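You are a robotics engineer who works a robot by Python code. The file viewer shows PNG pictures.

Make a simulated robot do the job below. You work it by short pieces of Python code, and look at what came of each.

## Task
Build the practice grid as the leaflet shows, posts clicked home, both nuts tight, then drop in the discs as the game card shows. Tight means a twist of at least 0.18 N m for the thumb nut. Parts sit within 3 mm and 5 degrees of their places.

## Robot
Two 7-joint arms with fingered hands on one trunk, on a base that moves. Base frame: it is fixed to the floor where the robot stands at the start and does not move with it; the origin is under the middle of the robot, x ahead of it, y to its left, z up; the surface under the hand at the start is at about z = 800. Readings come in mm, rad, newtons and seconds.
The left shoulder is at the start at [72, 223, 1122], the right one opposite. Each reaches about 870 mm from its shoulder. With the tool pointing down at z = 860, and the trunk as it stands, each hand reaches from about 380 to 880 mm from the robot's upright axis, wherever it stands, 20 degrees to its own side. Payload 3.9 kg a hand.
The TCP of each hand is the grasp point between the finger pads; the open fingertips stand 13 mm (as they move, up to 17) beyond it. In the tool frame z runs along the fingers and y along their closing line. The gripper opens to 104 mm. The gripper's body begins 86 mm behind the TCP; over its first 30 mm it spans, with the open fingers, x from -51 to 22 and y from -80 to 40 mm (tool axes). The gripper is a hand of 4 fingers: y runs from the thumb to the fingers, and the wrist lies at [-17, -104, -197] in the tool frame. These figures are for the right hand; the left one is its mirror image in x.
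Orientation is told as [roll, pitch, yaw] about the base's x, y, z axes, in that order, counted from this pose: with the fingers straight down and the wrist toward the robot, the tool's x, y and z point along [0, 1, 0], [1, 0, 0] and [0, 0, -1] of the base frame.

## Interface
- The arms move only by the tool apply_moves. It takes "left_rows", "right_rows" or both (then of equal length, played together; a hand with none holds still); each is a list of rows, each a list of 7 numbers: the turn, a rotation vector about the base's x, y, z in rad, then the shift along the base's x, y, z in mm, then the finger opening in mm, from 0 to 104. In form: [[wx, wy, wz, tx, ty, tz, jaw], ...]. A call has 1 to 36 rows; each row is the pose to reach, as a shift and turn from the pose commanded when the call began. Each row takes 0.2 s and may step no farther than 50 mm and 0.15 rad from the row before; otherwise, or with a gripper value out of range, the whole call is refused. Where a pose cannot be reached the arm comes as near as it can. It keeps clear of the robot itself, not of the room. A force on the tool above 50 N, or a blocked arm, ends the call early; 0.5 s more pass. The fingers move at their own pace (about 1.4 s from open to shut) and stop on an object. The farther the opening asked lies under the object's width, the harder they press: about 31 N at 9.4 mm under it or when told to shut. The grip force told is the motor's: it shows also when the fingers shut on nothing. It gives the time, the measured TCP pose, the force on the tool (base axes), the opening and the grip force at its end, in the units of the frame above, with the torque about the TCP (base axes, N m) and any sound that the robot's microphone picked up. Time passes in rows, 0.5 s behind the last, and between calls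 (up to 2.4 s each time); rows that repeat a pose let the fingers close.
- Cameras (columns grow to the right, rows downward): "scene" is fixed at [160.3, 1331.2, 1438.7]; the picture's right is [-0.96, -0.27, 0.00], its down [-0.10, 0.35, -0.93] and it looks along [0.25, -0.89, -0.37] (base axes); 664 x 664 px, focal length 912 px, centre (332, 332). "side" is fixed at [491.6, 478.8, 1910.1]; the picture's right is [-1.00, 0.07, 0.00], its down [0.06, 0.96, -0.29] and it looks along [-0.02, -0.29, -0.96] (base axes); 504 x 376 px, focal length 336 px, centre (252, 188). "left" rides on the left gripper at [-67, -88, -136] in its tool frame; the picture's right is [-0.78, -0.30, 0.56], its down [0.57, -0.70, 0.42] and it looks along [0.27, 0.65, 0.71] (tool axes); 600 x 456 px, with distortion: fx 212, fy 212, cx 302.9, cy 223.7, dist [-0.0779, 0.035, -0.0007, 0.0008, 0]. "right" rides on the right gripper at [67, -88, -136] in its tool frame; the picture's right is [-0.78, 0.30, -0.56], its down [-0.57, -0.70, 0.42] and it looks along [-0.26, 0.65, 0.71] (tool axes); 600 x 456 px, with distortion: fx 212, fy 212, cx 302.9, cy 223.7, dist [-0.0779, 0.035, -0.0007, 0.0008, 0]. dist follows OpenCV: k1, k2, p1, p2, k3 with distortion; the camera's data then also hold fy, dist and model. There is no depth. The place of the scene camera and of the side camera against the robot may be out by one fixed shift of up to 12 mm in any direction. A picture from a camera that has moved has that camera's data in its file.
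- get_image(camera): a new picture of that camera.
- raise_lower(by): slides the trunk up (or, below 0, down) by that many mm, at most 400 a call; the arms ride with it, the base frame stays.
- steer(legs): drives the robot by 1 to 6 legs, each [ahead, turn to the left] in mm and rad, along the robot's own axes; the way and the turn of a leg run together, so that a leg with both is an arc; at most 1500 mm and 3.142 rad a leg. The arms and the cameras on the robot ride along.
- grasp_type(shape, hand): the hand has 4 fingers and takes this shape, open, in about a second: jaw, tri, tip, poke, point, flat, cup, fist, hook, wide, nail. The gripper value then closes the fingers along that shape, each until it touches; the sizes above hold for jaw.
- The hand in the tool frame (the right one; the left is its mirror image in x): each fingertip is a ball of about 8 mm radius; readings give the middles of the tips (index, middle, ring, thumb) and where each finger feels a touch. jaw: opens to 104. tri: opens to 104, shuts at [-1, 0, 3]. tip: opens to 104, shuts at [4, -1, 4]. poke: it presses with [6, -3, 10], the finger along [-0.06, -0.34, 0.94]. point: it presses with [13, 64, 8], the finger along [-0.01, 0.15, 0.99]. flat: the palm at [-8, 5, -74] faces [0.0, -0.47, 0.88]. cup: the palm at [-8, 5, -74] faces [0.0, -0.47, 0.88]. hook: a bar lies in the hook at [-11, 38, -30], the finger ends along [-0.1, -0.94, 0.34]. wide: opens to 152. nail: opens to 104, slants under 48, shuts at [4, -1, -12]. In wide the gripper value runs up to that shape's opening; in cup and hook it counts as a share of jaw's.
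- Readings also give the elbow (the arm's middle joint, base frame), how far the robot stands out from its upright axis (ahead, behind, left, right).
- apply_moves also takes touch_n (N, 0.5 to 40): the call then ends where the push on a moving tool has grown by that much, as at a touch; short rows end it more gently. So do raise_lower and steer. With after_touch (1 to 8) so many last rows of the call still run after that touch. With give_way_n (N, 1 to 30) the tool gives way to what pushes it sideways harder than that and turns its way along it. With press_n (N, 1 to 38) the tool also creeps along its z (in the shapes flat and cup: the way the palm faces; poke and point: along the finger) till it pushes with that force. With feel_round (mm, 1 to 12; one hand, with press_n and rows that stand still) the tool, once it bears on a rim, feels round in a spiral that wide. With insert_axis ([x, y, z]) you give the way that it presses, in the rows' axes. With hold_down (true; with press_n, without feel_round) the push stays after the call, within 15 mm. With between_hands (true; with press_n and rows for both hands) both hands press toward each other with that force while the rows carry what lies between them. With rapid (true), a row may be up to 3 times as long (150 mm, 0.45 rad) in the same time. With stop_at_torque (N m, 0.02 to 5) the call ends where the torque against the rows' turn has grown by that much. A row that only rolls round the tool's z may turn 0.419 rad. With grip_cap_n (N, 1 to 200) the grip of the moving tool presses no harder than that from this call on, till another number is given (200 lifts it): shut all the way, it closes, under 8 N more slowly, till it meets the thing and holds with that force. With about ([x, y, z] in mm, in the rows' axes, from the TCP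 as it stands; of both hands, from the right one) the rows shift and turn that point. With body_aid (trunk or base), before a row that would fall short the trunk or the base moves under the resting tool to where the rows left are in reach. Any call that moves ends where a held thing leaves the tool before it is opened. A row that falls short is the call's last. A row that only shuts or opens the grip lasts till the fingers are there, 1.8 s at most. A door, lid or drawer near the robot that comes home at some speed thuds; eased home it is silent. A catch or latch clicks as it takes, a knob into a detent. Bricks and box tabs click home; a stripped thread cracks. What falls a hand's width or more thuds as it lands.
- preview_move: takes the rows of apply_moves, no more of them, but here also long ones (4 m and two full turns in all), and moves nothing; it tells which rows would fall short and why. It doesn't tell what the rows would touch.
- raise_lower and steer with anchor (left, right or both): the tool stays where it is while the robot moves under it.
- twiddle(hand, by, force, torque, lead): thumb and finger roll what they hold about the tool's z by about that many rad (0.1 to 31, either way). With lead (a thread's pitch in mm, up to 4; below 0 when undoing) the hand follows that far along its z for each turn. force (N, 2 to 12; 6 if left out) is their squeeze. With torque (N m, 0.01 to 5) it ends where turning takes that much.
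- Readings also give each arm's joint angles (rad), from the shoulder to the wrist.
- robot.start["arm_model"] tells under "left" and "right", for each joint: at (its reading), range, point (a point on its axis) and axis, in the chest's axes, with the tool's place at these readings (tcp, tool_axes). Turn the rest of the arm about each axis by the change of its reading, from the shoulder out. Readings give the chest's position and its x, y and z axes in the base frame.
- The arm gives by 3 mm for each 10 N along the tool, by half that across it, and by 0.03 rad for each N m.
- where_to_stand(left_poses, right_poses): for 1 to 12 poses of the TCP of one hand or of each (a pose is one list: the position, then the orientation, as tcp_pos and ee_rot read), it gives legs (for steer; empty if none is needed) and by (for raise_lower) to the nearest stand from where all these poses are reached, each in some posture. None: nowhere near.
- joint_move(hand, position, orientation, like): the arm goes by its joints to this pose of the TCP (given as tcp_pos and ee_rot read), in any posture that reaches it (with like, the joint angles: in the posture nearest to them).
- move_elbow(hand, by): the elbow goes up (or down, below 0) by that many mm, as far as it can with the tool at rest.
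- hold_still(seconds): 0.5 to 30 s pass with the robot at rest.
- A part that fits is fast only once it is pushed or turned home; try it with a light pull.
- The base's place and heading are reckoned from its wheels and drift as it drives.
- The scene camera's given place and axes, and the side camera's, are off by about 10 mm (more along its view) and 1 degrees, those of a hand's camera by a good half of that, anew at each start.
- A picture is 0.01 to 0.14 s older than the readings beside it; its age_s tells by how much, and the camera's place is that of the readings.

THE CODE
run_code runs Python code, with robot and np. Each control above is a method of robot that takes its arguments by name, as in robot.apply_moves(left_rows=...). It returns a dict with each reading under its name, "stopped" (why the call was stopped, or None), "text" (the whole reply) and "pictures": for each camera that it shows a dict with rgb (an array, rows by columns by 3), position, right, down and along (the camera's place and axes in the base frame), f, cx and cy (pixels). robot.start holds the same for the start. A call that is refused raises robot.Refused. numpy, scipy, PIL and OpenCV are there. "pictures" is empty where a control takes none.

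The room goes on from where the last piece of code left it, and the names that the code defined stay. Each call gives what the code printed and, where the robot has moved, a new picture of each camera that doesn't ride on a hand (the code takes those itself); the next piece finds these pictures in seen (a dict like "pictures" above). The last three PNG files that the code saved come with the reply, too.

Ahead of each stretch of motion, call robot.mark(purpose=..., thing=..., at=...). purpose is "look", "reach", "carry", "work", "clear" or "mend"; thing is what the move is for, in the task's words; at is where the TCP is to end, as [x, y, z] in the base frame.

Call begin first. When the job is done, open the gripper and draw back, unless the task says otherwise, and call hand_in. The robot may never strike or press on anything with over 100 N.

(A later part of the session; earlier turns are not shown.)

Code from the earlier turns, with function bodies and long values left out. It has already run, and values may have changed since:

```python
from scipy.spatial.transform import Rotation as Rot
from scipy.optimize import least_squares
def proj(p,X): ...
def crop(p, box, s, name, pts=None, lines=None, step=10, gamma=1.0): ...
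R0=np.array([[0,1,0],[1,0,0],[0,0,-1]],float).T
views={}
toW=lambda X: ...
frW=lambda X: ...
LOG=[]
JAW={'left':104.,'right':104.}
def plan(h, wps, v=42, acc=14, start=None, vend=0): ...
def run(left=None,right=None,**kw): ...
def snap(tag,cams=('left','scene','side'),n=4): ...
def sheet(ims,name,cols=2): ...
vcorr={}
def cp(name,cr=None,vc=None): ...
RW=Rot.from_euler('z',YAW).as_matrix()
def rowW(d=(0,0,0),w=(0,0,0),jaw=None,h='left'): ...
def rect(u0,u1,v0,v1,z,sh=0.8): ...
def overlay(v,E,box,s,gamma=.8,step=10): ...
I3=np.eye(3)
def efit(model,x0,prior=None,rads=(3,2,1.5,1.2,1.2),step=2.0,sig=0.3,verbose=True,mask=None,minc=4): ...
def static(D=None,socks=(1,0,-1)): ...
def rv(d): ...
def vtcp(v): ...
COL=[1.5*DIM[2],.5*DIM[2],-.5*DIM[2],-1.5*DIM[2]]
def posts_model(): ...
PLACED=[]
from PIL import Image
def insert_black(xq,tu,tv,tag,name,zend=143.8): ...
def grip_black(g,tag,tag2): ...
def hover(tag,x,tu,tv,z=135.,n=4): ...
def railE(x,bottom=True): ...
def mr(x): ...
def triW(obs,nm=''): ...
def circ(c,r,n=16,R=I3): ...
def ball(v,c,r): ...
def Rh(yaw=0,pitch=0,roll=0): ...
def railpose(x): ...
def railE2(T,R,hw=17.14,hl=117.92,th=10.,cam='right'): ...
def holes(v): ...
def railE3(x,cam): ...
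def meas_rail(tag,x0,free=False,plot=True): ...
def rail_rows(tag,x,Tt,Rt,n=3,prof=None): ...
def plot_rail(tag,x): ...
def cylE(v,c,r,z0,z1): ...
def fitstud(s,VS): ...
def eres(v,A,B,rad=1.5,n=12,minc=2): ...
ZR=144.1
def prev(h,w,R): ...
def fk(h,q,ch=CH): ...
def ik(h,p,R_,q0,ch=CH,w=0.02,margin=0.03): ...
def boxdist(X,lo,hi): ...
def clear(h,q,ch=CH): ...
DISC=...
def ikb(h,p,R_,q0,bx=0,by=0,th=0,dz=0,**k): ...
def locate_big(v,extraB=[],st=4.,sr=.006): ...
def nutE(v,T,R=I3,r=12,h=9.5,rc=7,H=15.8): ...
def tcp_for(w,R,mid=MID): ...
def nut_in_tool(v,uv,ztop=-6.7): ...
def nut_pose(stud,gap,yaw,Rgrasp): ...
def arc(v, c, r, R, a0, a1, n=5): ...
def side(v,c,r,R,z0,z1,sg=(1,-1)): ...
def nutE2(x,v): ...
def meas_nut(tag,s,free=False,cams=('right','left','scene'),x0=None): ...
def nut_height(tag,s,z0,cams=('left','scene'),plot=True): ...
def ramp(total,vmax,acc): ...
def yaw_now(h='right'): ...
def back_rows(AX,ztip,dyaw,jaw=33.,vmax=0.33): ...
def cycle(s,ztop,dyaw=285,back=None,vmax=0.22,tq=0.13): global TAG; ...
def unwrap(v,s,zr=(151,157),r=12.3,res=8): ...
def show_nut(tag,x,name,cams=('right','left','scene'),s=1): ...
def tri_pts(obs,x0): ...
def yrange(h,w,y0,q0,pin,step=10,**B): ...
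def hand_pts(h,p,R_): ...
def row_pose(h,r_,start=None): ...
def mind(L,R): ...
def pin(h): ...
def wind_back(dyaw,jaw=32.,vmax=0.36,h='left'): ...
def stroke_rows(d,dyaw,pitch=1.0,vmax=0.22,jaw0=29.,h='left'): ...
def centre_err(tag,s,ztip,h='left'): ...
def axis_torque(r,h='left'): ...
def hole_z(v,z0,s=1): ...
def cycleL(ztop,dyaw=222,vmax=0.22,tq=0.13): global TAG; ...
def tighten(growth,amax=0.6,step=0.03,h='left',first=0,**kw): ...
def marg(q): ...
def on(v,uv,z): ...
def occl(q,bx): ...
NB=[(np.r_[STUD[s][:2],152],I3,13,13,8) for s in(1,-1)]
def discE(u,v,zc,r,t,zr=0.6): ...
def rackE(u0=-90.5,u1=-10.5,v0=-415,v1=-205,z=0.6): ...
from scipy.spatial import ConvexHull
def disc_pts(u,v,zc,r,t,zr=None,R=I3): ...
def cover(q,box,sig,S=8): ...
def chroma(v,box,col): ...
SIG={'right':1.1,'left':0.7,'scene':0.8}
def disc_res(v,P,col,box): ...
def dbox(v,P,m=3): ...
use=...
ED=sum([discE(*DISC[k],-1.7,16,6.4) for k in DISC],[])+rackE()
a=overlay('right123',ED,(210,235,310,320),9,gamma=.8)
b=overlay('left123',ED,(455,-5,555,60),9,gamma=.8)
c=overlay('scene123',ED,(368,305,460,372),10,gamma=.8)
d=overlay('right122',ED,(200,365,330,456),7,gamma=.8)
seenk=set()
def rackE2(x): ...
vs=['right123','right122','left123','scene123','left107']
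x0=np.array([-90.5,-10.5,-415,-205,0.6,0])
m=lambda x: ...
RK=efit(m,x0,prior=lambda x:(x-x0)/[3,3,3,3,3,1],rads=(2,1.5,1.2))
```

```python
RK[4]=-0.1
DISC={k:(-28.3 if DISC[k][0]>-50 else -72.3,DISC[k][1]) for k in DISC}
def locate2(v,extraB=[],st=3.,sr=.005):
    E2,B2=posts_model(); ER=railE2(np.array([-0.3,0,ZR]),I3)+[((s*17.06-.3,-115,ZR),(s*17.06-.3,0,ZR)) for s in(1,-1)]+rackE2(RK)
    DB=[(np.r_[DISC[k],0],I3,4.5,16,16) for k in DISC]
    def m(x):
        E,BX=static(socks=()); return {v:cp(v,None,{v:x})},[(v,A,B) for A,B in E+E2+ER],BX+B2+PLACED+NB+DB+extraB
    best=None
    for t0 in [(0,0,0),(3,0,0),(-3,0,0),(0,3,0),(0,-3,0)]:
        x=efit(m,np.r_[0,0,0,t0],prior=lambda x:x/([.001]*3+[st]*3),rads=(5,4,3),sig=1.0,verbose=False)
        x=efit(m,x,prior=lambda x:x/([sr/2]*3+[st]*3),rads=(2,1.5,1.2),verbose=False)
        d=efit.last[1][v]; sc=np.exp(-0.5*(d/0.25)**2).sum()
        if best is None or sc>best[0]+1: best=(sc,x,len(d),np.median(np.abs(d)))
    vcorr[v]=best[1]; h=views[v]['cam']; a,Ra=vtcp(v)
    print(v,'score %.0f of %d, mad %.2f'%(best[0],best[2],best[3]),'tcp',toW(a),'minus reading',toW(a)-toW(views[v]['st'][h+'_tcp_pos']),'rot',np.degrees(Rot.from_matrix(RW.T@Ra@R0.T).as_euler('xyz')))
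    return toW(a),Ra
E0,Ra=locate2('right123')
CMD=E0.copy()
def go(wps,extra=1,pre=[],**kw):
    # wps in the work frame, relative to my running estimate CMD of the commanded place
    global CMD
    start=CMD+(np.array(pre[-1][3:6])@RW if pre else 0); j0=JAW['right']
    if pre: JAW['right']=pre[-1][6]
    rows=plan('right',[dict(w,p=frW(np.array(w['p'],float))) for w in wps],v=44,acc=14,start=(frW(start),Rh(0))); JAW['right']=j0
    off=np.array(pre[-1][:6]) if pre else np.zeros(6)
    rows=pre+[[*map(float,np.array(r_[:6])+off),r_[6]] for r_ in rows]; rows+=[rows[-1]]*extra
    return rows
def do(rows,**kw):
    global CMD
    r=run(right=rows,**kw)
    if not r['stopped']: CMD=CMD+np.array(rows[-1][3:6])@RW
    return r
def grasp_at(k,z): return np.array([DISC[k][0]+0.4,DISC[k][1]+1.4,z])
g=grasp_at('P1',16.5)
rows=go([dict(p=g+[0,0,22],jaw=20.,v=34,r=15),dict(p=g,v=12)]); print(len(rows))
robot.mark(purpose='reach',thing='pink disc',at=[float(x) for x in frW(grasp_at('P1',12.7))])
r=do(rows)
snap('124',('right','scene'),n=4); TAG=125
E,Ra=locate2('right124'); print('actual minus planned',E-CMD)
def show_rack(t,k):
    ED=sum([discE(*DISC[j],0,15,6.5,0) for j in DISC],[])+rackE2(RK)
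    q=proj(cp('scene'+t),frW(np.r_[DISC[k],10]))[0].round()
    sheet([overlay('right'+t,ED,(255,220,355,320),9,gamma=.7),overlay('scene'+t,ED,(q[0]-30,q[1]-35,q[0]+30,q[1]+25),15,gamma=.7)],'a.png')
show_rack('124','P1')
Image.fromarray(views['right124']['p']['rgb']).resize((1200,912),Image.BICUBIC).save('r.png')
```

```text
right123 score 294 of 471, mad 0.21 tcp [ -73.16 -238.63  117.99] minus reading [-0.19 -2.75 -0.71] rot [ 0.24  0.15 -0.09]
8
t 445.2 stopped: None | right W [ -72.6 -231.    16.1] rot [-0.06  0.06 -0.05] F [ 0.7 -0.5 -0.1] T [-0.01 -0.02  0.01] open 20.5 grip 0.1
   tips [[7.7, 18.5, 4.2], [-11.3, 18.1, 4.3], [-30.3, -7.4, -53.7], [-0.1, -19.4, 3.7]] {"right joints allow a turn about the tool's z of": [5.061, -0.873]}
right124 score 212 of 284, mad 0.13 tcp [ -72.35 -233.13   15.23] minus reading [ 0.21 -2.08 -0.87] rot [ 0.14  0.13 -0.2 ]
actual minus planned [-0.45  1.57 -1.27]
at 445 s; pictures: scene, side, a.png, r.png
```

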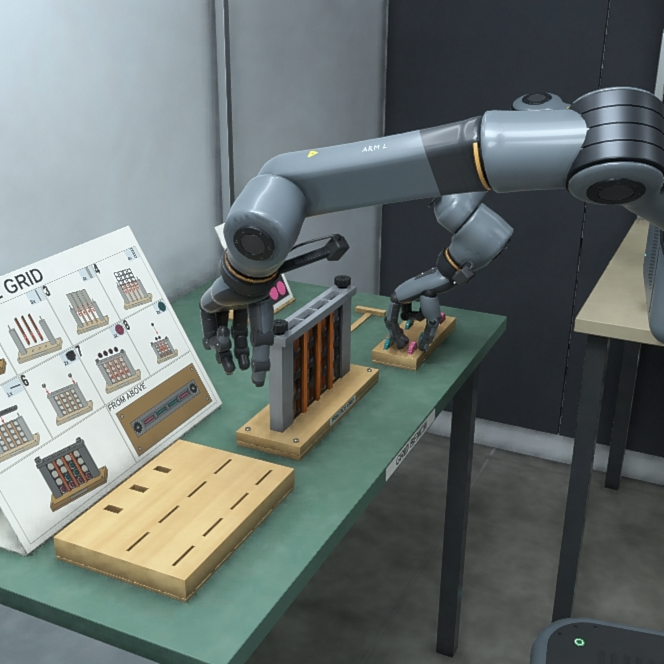

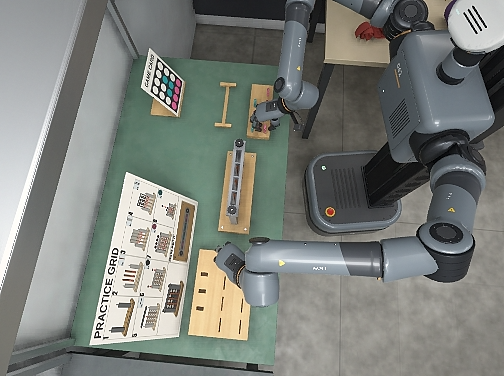

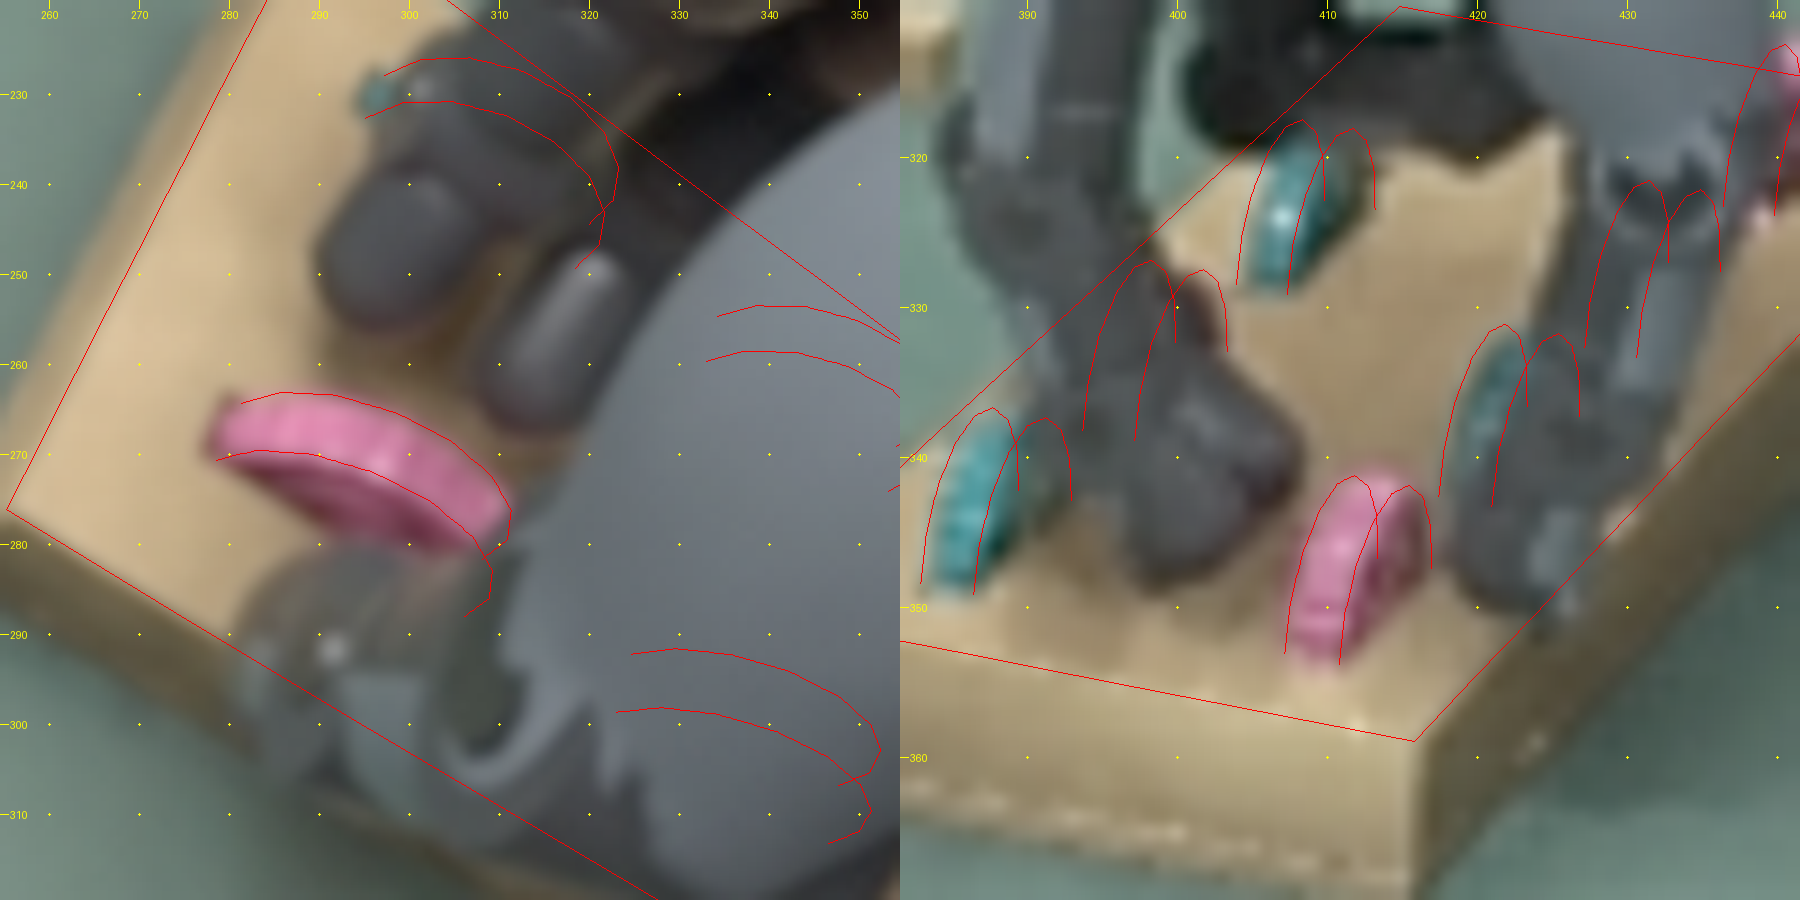

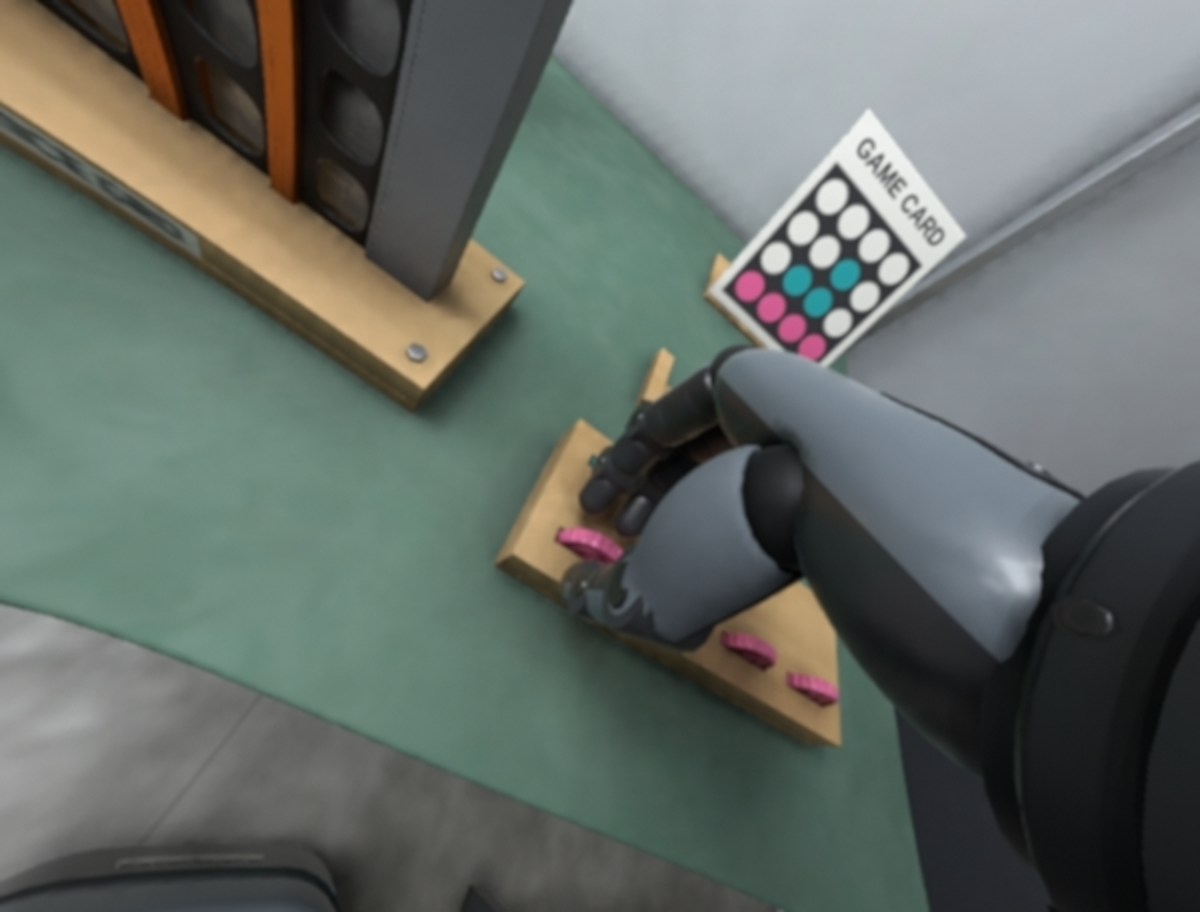

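```python
d=grasp_at('P1',12.7)-E; print(d); CMD=E.copy()
rows=[rowW(d,jaw=14.,h='right'),rowW(d,jaw=0.,h='right')]
r=do(rows,grip_cap_n=8)
snap('125',('right','scene'),n=4); TAG=126
E,Ra=locate2('right125'); print('actual minus planned',E-CMD); show_rack('125','P1')
```

```text
[ 0.45 -1.57 -2.53]
t 446.7 stopped: None | right W [ -71.3 -232.5   14.6] rot [-0.06  0.06 -0.05] F [-0.2 -1.2 -0.3] T [-0.04  0.03  0.  ] open 2.9 grip 8.2
   tips [[7.8, 9.2, 4.1], [-10.0, 9.1, 4.3], [-30.3, -7.4, -53.7], [-0.2, -12.0, 2.4]] {'right_touch': [[7.0, 2.8, 4.2], [-11.2, 2.3, 4.5], None, [0.5, -4.4, 2.6]], "right joints allow a turn about the tool's z of": [5.061, -0.873]}
right125 score 207 of 277, mad 0.14 tcp [ -71.06 -235.17   13.75] minus reading [ 0.24 -2.71 -0.85] rot [ 0.14  0.14 -0.2 ]
actual minus planned [ 0.84 -0.47  1.05]
at 447 s; pictures: scene, side, a.png
```

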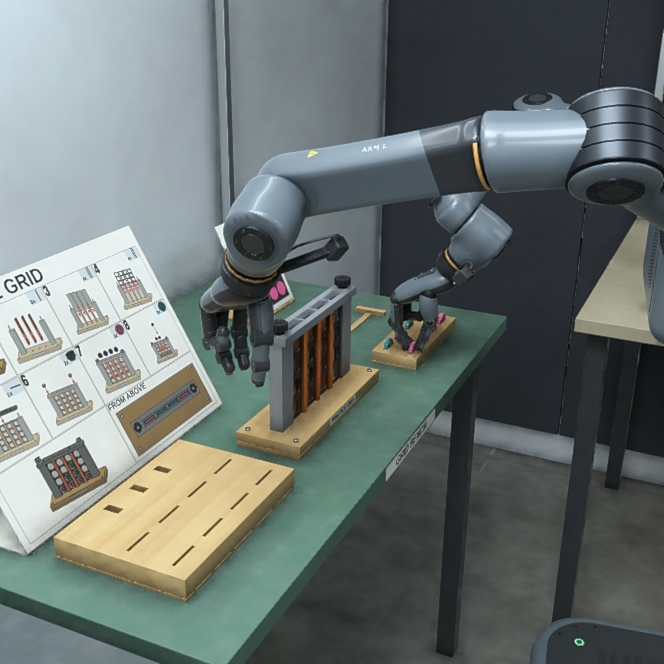

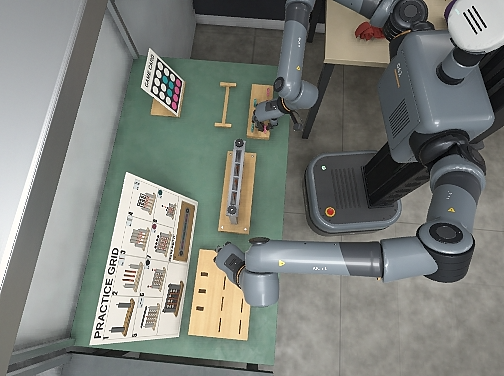

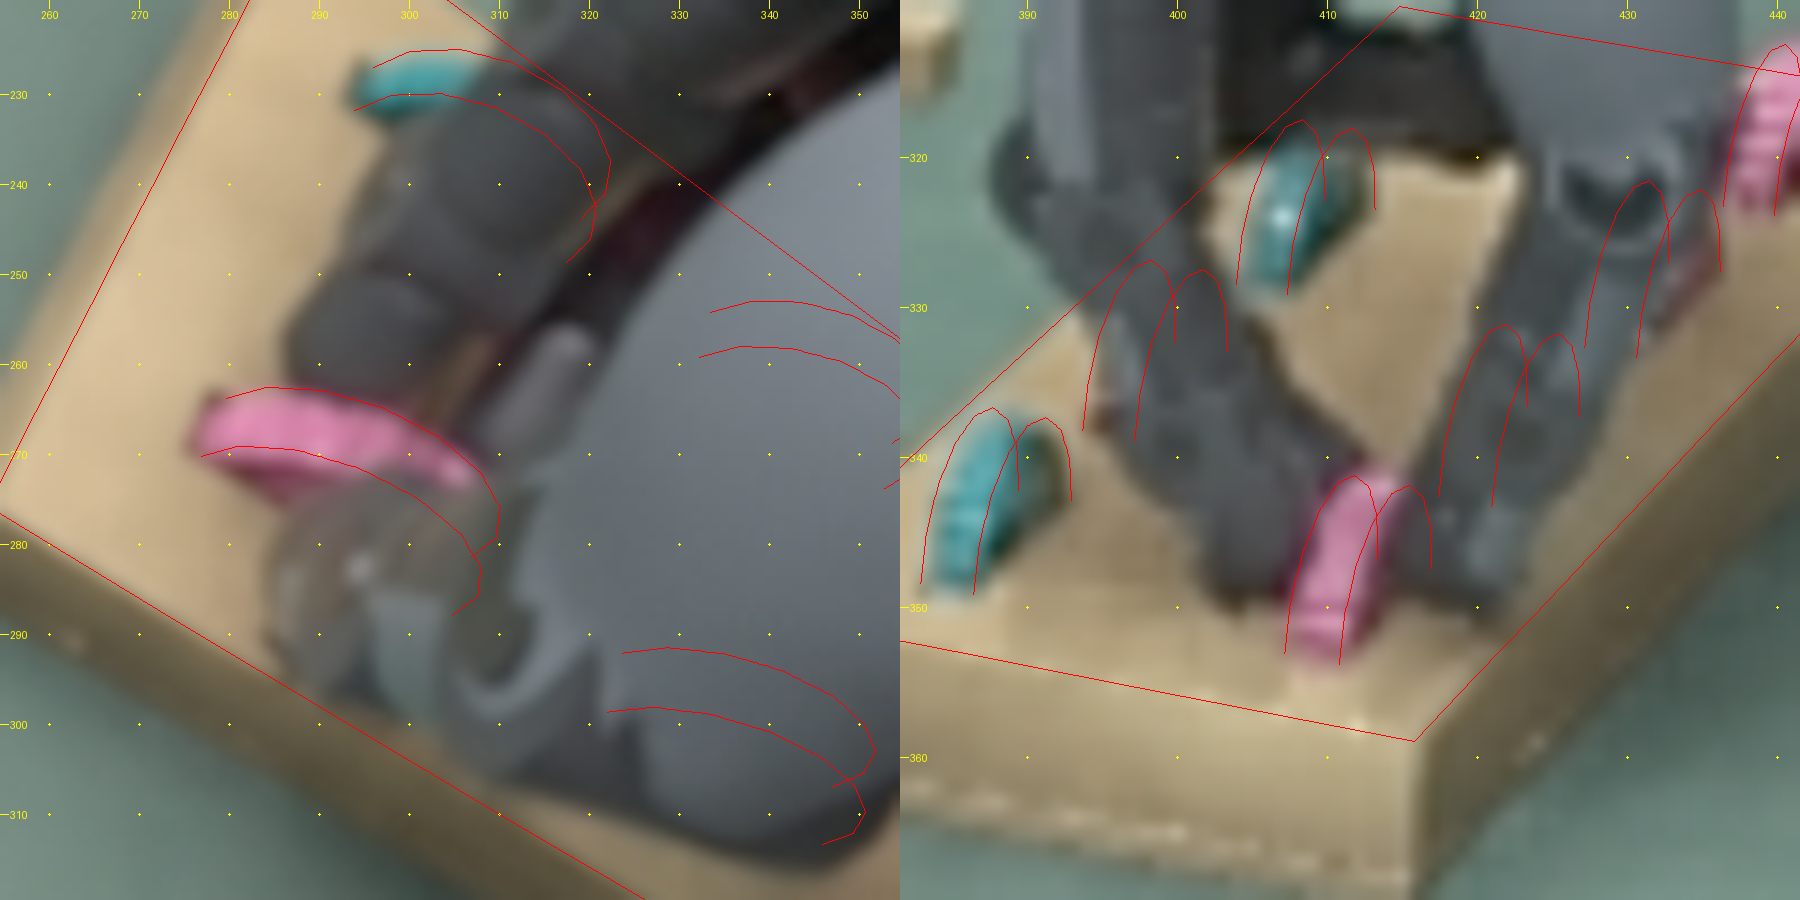

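```python
DT=Ra.T@(frW(np.r_[DISC['P1'],0])-frW(E)); print('disc in tool',DT)
def hover_at(c,gap=4.5): return toW(frW([-0.3,COL[c],ZR+gap+15])-Rh(0)@DT)
def carry_wps(c,start):
    hv=hover_at(c); W=[dict(p=start+[0,0,24],v=12,r=6),dict(p=start+[0,8,70],v=36,r=30)]
    if c<3: W+=[dict(p=[-42,-125,196],v=44,r=50),dict(p=hv+[-4,-14,22],v=40,r=22)]
    else: W+=[dict(p=[-48,-125,196],v=44,r=40),dict(p=hv+[-5,-3,24],v=32,r=18)]
    return W+[dict(p=hv,v=13)]
CMD=(E+CMD)/2
rows=go(carry_wps(0,CMD)); print(len(rows))
for r_ in rows: print((CMD+np.array(r_[3:6])@RW).round(0),end=' ')
pv=robot.preview_move(right_rows=rows)['text']; print(pv[:300])
def fit_disc(t,x0,col,cams=('right','scene','left')):
    vs=[c+t for c in cams]; ims=[]
    for v in vs:
        q=proj(cp(v),frW(x0[:3]))[0].round(); w={'right':36,'left':24,'scene':20}[views[v]['cam']]
        R=rv([0,x0[3],x0[4]]); Ed=[]
        for s in(-1,1):
            P=np.c_[np.full(25,s*3.25),15*np.cos(np.linspace(0,2*np.pi,25)),15*np.sin(np.linspace(0,2*np.pi,25))]@R.T+x0[:3]; Ed+=[(P[i],P[i+1]) for i in range(24)]
        for c in COL: Ed+=rect(-8,7.4,c-20,c+20,ZR,0)
        ims.append(overlay(v,Ed,(q[0]-w,q[1]-w+4,q[0]+w,q[1]+w+4),660//(2*w),gamma=.75,step=10))
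    sheet(ims,'a.png',cols=3)
if 'every row' in pv:
    robot.mark(purpose='carry',thing='pink disc',at=[float(x) for x in frW(hover_at(0,-12))])
    r=do(rows)
    snap('126',('right','scene','left'),n=4); TAG=127; vcorr['left126']=vcorr['left123']
    E,Ra=locate2('right126'); print('actual minus planned',E-CMD); C=toW(frW(E)+Ra@DT); print('disc centre',C)
    fit_disc('126',np.r_[C,0,0],'P')
```

```text
disc in tool [-0.97 -1.2  13.75]
17
[ -71. -235.   23.] [ -71. -235.   35.] [ -71. -233.   50.] [ -71. -226.   77.] [ -65. -205.  107.] [ -57. -178.  138.] [ -49. -150.  168.] [ -41. -116.  189.] [-32. -80. 197.] [-24. -43. 198.] [-16.  -7. 198.] [-10.  23. 199.] [ -5.  43. 197.] [ -2.  55. 191.] [ -0.  63. 183.] [  1.  67. 177.] [  1.  67. 177.] every row is in reach
right fingertips at the last pose, as now bent (base frame): [[536.0, 217.0, 996.0], [533.0, 200.0, 996.0], [514.0, 183.0, 1054.0], [515.0, 214.0, 997.0]]
t 450.3 stopped: None | right W [  0.4  69.6 178.2] rot [-0.11  0.06 -0.16] F [ 0.4  0.1 -0.1] T [0.   0.   0.01] open 2.4 grip 8.7
   tips [[8.7, 10.2, 3.8], [-10.3, 8.1, 4.3], [-29.6, -5.4, -64.7], [0.0, -8.8, 3.6]] {'right_touch': [[8.0, 4.6, 4.6], [-10.9, 3.7, 4.0], None, [0.1, -2.9, 2.9]], "right joints allow a turn about the tool's z of": [0.175, -0.873]}
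right126 score 286 of 385, mad 0.13 tcp [  1.31  67.94 177.02] minus reading [ 0.94 -1.68 -1.18] rot [-0.09  0.12 -0.28]
actual minus planned [ 0.41  1.34 -0.33]
disc centre [  0.07  66.96 163.27]
at 450 s; pictures: scene, side, a.png
```

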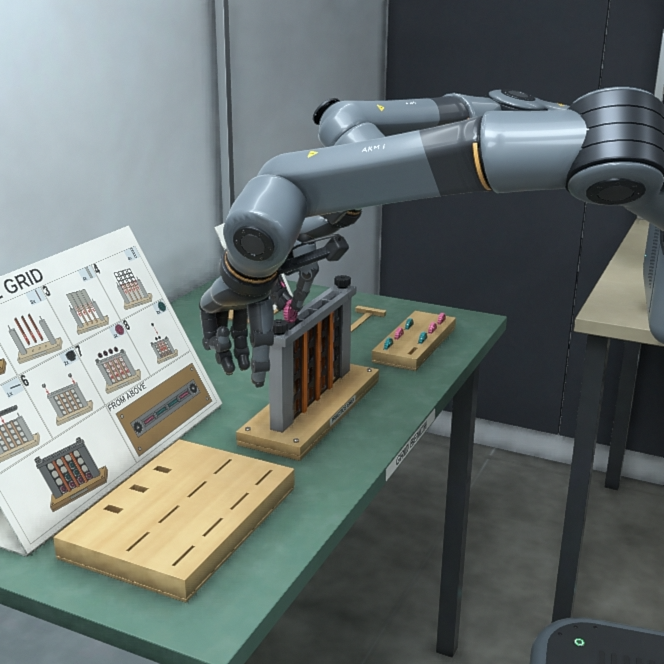

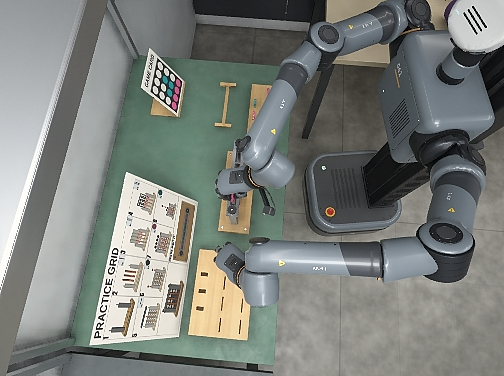

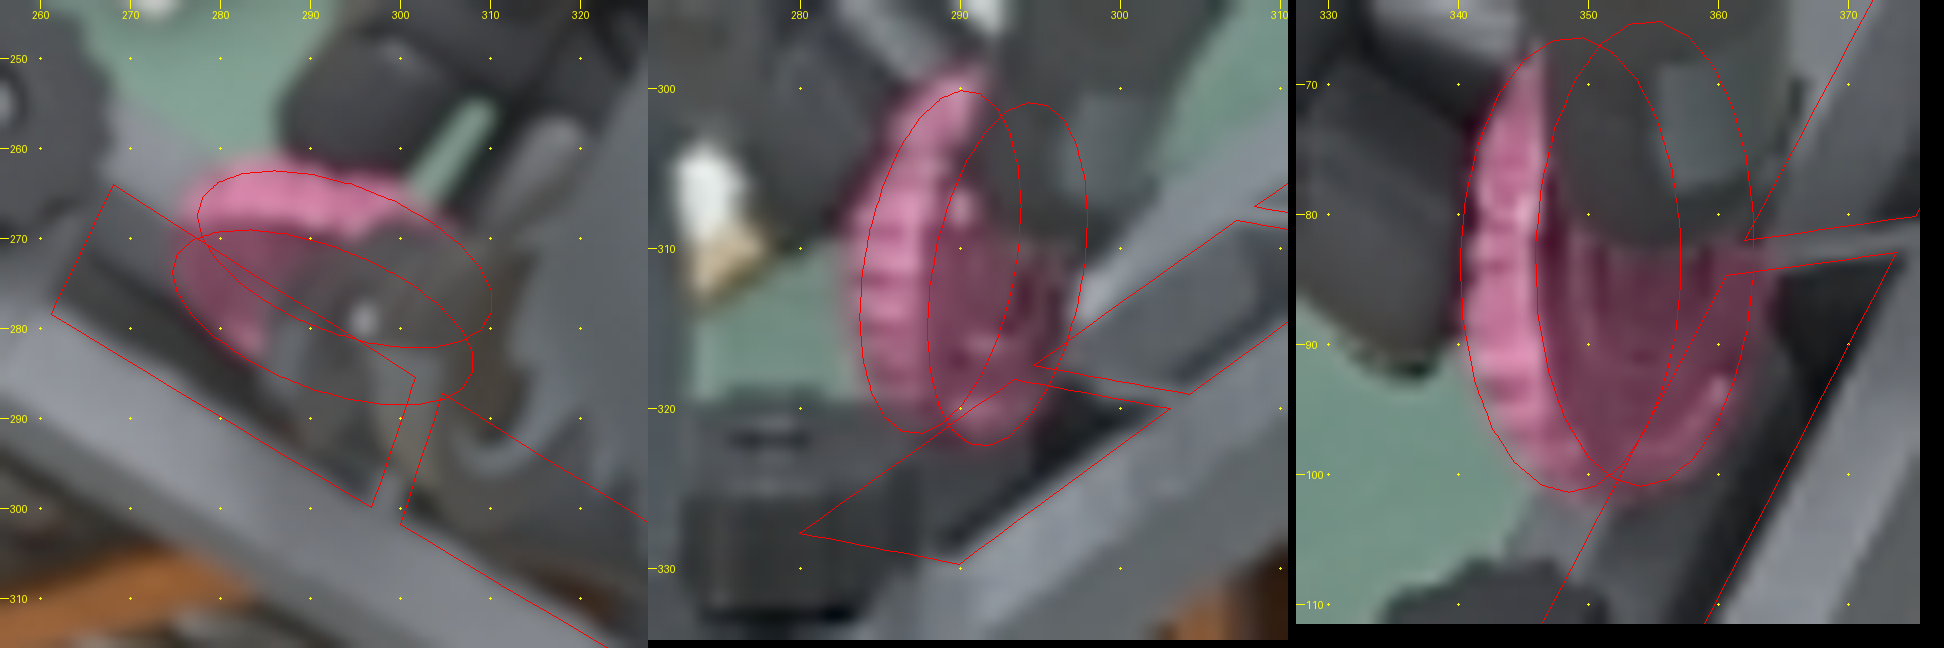

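```python
d=np.array([-0.3-C[0]-0.5,COL[0]-C[1],160.5-E[2]]); print(d); CMD=(E+CMD)/2
rows=[rowW(d*[.8,.8,.25],h='right'),rowW(d*[1,1,.55],h='right'),rowW(d*[1,1,.85],h='right'),rowW(d,h='right'),rowW(d,jaw=20.,h='right')]
r=do(rows,touch_n=2.5)
snap('127',('right','scene','left'),n=4); TAG=128; vcorr['left127']=vcorr['left123']
E,Ra=locate2('right127'); print('actual minus planned',E-CMD)
def show_grid(t):
    sheet([crop(views['scene'+t]['p'],(255,270,385,450),5,None,gamma=.6,step=0),crop(views['left'+t]['p'],(320,0,470,210),4,None,gamma=.6,step=0),crop(views['right'+t]['p'],(130,200,400,456),3,None,gamma=.6,step=0)],'g.png',cols=3) if False else None
    ims=[crop(views['scene'+t]['p'],(260,270,380,450),5,None,gamma=.6,step=0),crop(views['left'+t]['p'],(320,0,470,225),4,None,gamma=.6,step=0),Image.fromarray((255*(views['right'+t]['p']['rgb']/255.)**.7).astype(np.uint8))]
    sheet(ims,'g.png',cols=3)
show_grid('127')
```

```text
[ -0.87  -1.32 -16.52]
t 452.5 stopped: None | right W [ -0.4  68.3 162.4] rot [-0.06  0.06 -0.05] F [-0.4 -0.2 -0.6] T [-0.02 -0.02  0.  ] open 18.3 grip 0.0
   tips [[7.7, 18.5, 5.3], [-10.3, 18.2, 3.8], [-29.9, -6.8, -54.1], [-0.6, -17.5, 2.8]] {"right joints allow a turn about the tool's z of": [0.175, -0.873], 'heard': 'thud'}
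right127 score 293 of 382, mad 0.12 tcp [  0.42  66.61 161.21] minus reading [ 0.84 -1.66 -1.19] rot [ 0.03  0.07 -0.24]
actual minus planned [0.19 0.66 0.54]
at 453 s; pictures: scene, side, g.png
```

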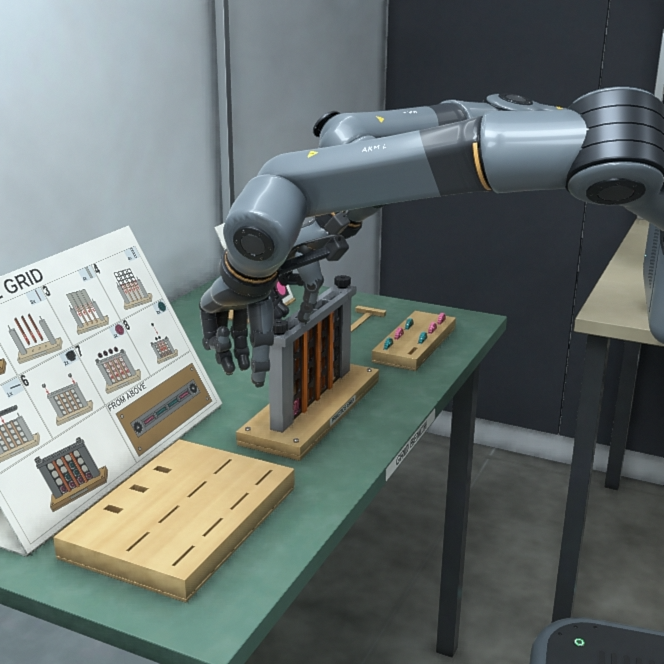

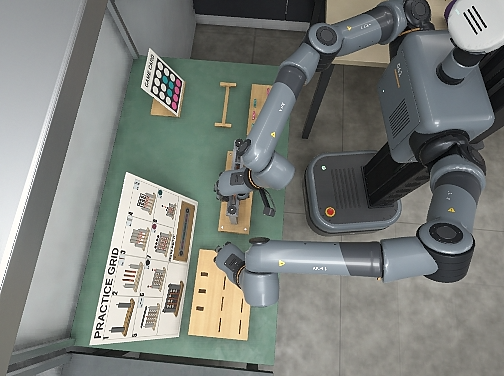

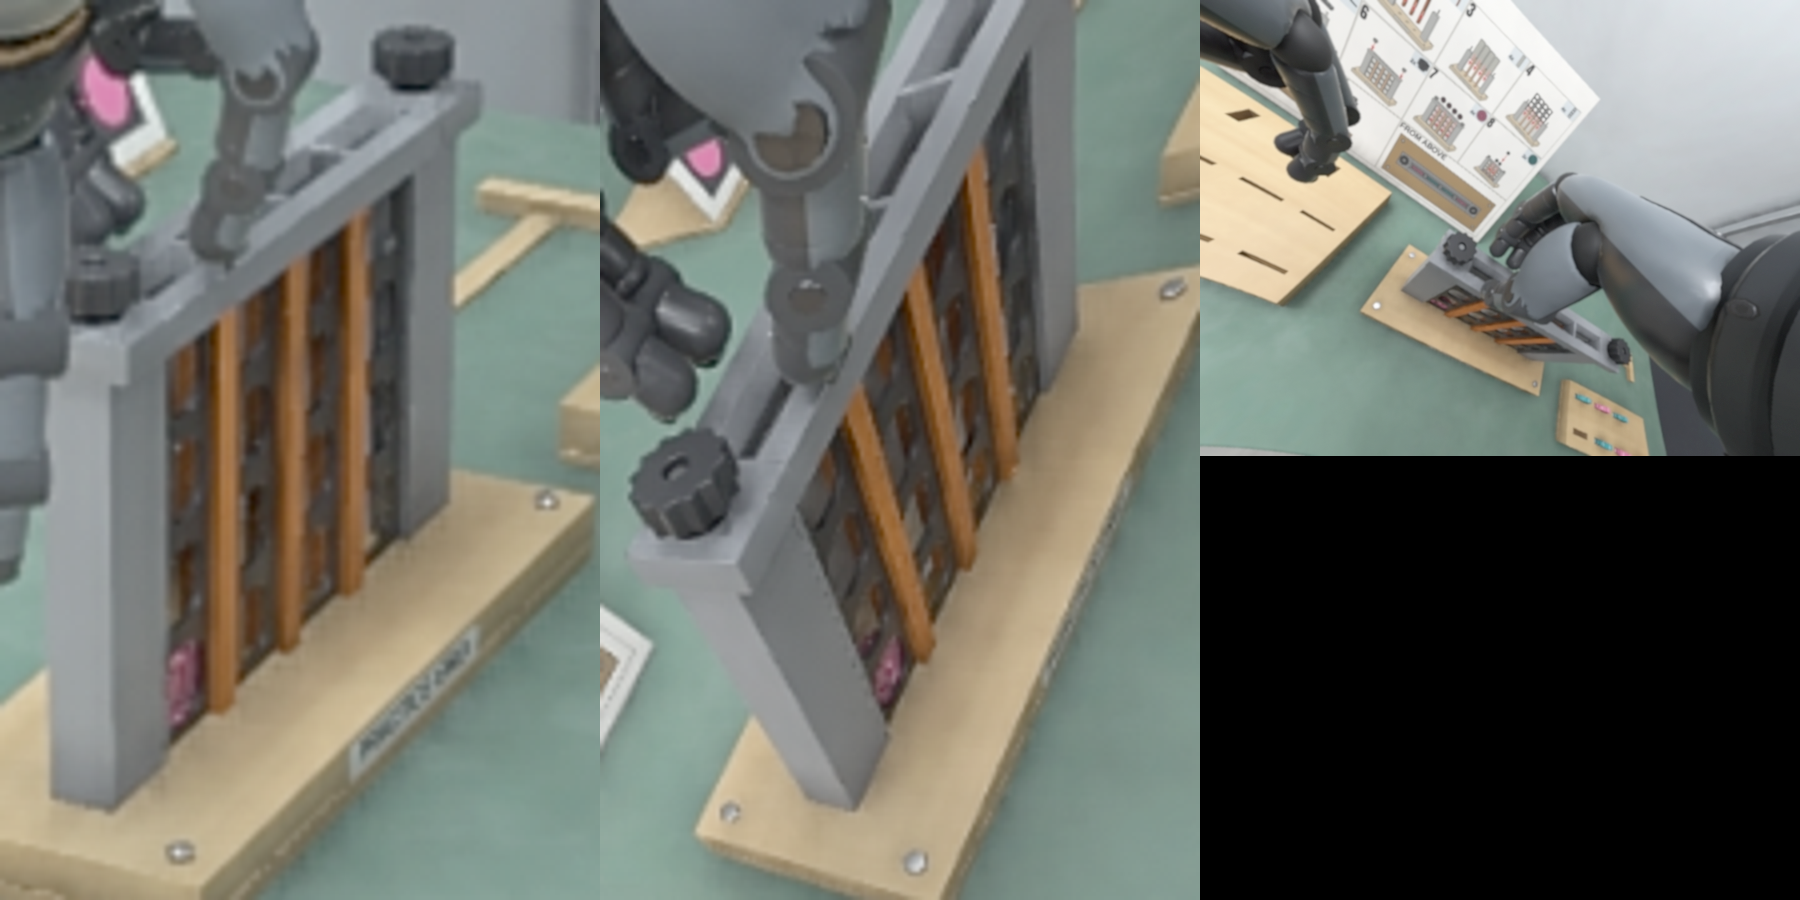

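```python
def back_wps(k,start):
    g=grasp_at(k,15.8)+[0.4,0,0]
    W=[dict(p=start+[-2,-2,26],v=22,r=14,jaw=20.)]
    if start[1]>-40: W+=[dict(p=[-22,-120,192],v=44,r=45)]
    else: W+=[dict(p=[-30,-130,192],v=44,r=30)]
    return W+[dict(p=g+[0,6,48],v=44,r=32,jaw=20.),dict(p=g,v=15)]
def nt(cams=('right','scene','left')):
    global TAG
    t=str(TAG); TAG+=1; snap(t,cams,n=4); vcorr['left'+t]=vcorr['left123']; return t
def fetch(k,name,pre=[]):
    global E,Ra,CMD
    start=CMD+(np.array(pre[-1][3:6])@RW if pre else 0)
    rows=go(back_wps(k,start),pre=pre); pv=robot.preview_move(right_rows=rows)['text']
    print(len(rows),[(CMD+np.array(r_[3:6])@RW).round(0).tolist() for r_ in rows])
    if 'every row' not in pv: print(pv); return
    robot.mark(purpose='reach',thing=name,at=[float(x) for x in frW(grasp_at(k,12.9))])
    r=do(rows); t=nt(); E,Ra=locate2('right'+t); print('actual minus planned',E-CMD); show_rack(t,k); show_grid(t); return r
CMD=(E+CMD)/2
r=fetch('P2','pink disc')
```

```text
17 [[-1.0, 65.0, 173.0], [-3.0, 52.0, 187.0], [-7.0, 20.0, 188.0], [-11.0, -21.0, 189.0], [-16.0, -63.0, 190.0], [-20.0, -104.0, 188.0], [-23.0, -143.0, 172.0], [-24.0, -176.0, 147.0], [-25.0, -209.0, 120.0], [-26.0, -238.0, 97.0], [-27.0, -260.0, 78.0], [-27.0, -272.0, 63.0], [-27.0, -279.0, 50.0], [-27.0, -282.0, 36.0], [-27.0, -284.0, 22.0], [-27.0, -285.0, 16.0], [-27.0, -285.0, 16.0]]
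t 456.1 stopped: None | right W [ -28.8 -281.8   17.5] rot [-0.06  0.06 -0.05] F [0.7 0.3 0.3] T [0.02 0.01 0.  ] open 18.4 grip 0.0
   tips [[7.7, 18.5, 5.3], [-10.3, 18.2, 3.8], [-29.9, -6.8, -54.1], [-0.6, -17.5, 2.8]] {"right joints allow a turn about the tool's z of": [5.236, -0.698]}
right128 score 205 of 257, mad 0.09 tcp [ -28.73 -285.09   16.13] minus reading [ 0.05 -3.31 -1.37] rot [-0.01  0.14 -0.22]
actual minus planned [-1.23 -0.39  0.33]
at 456 s; pictures: scene, side, a.png, g.png
```

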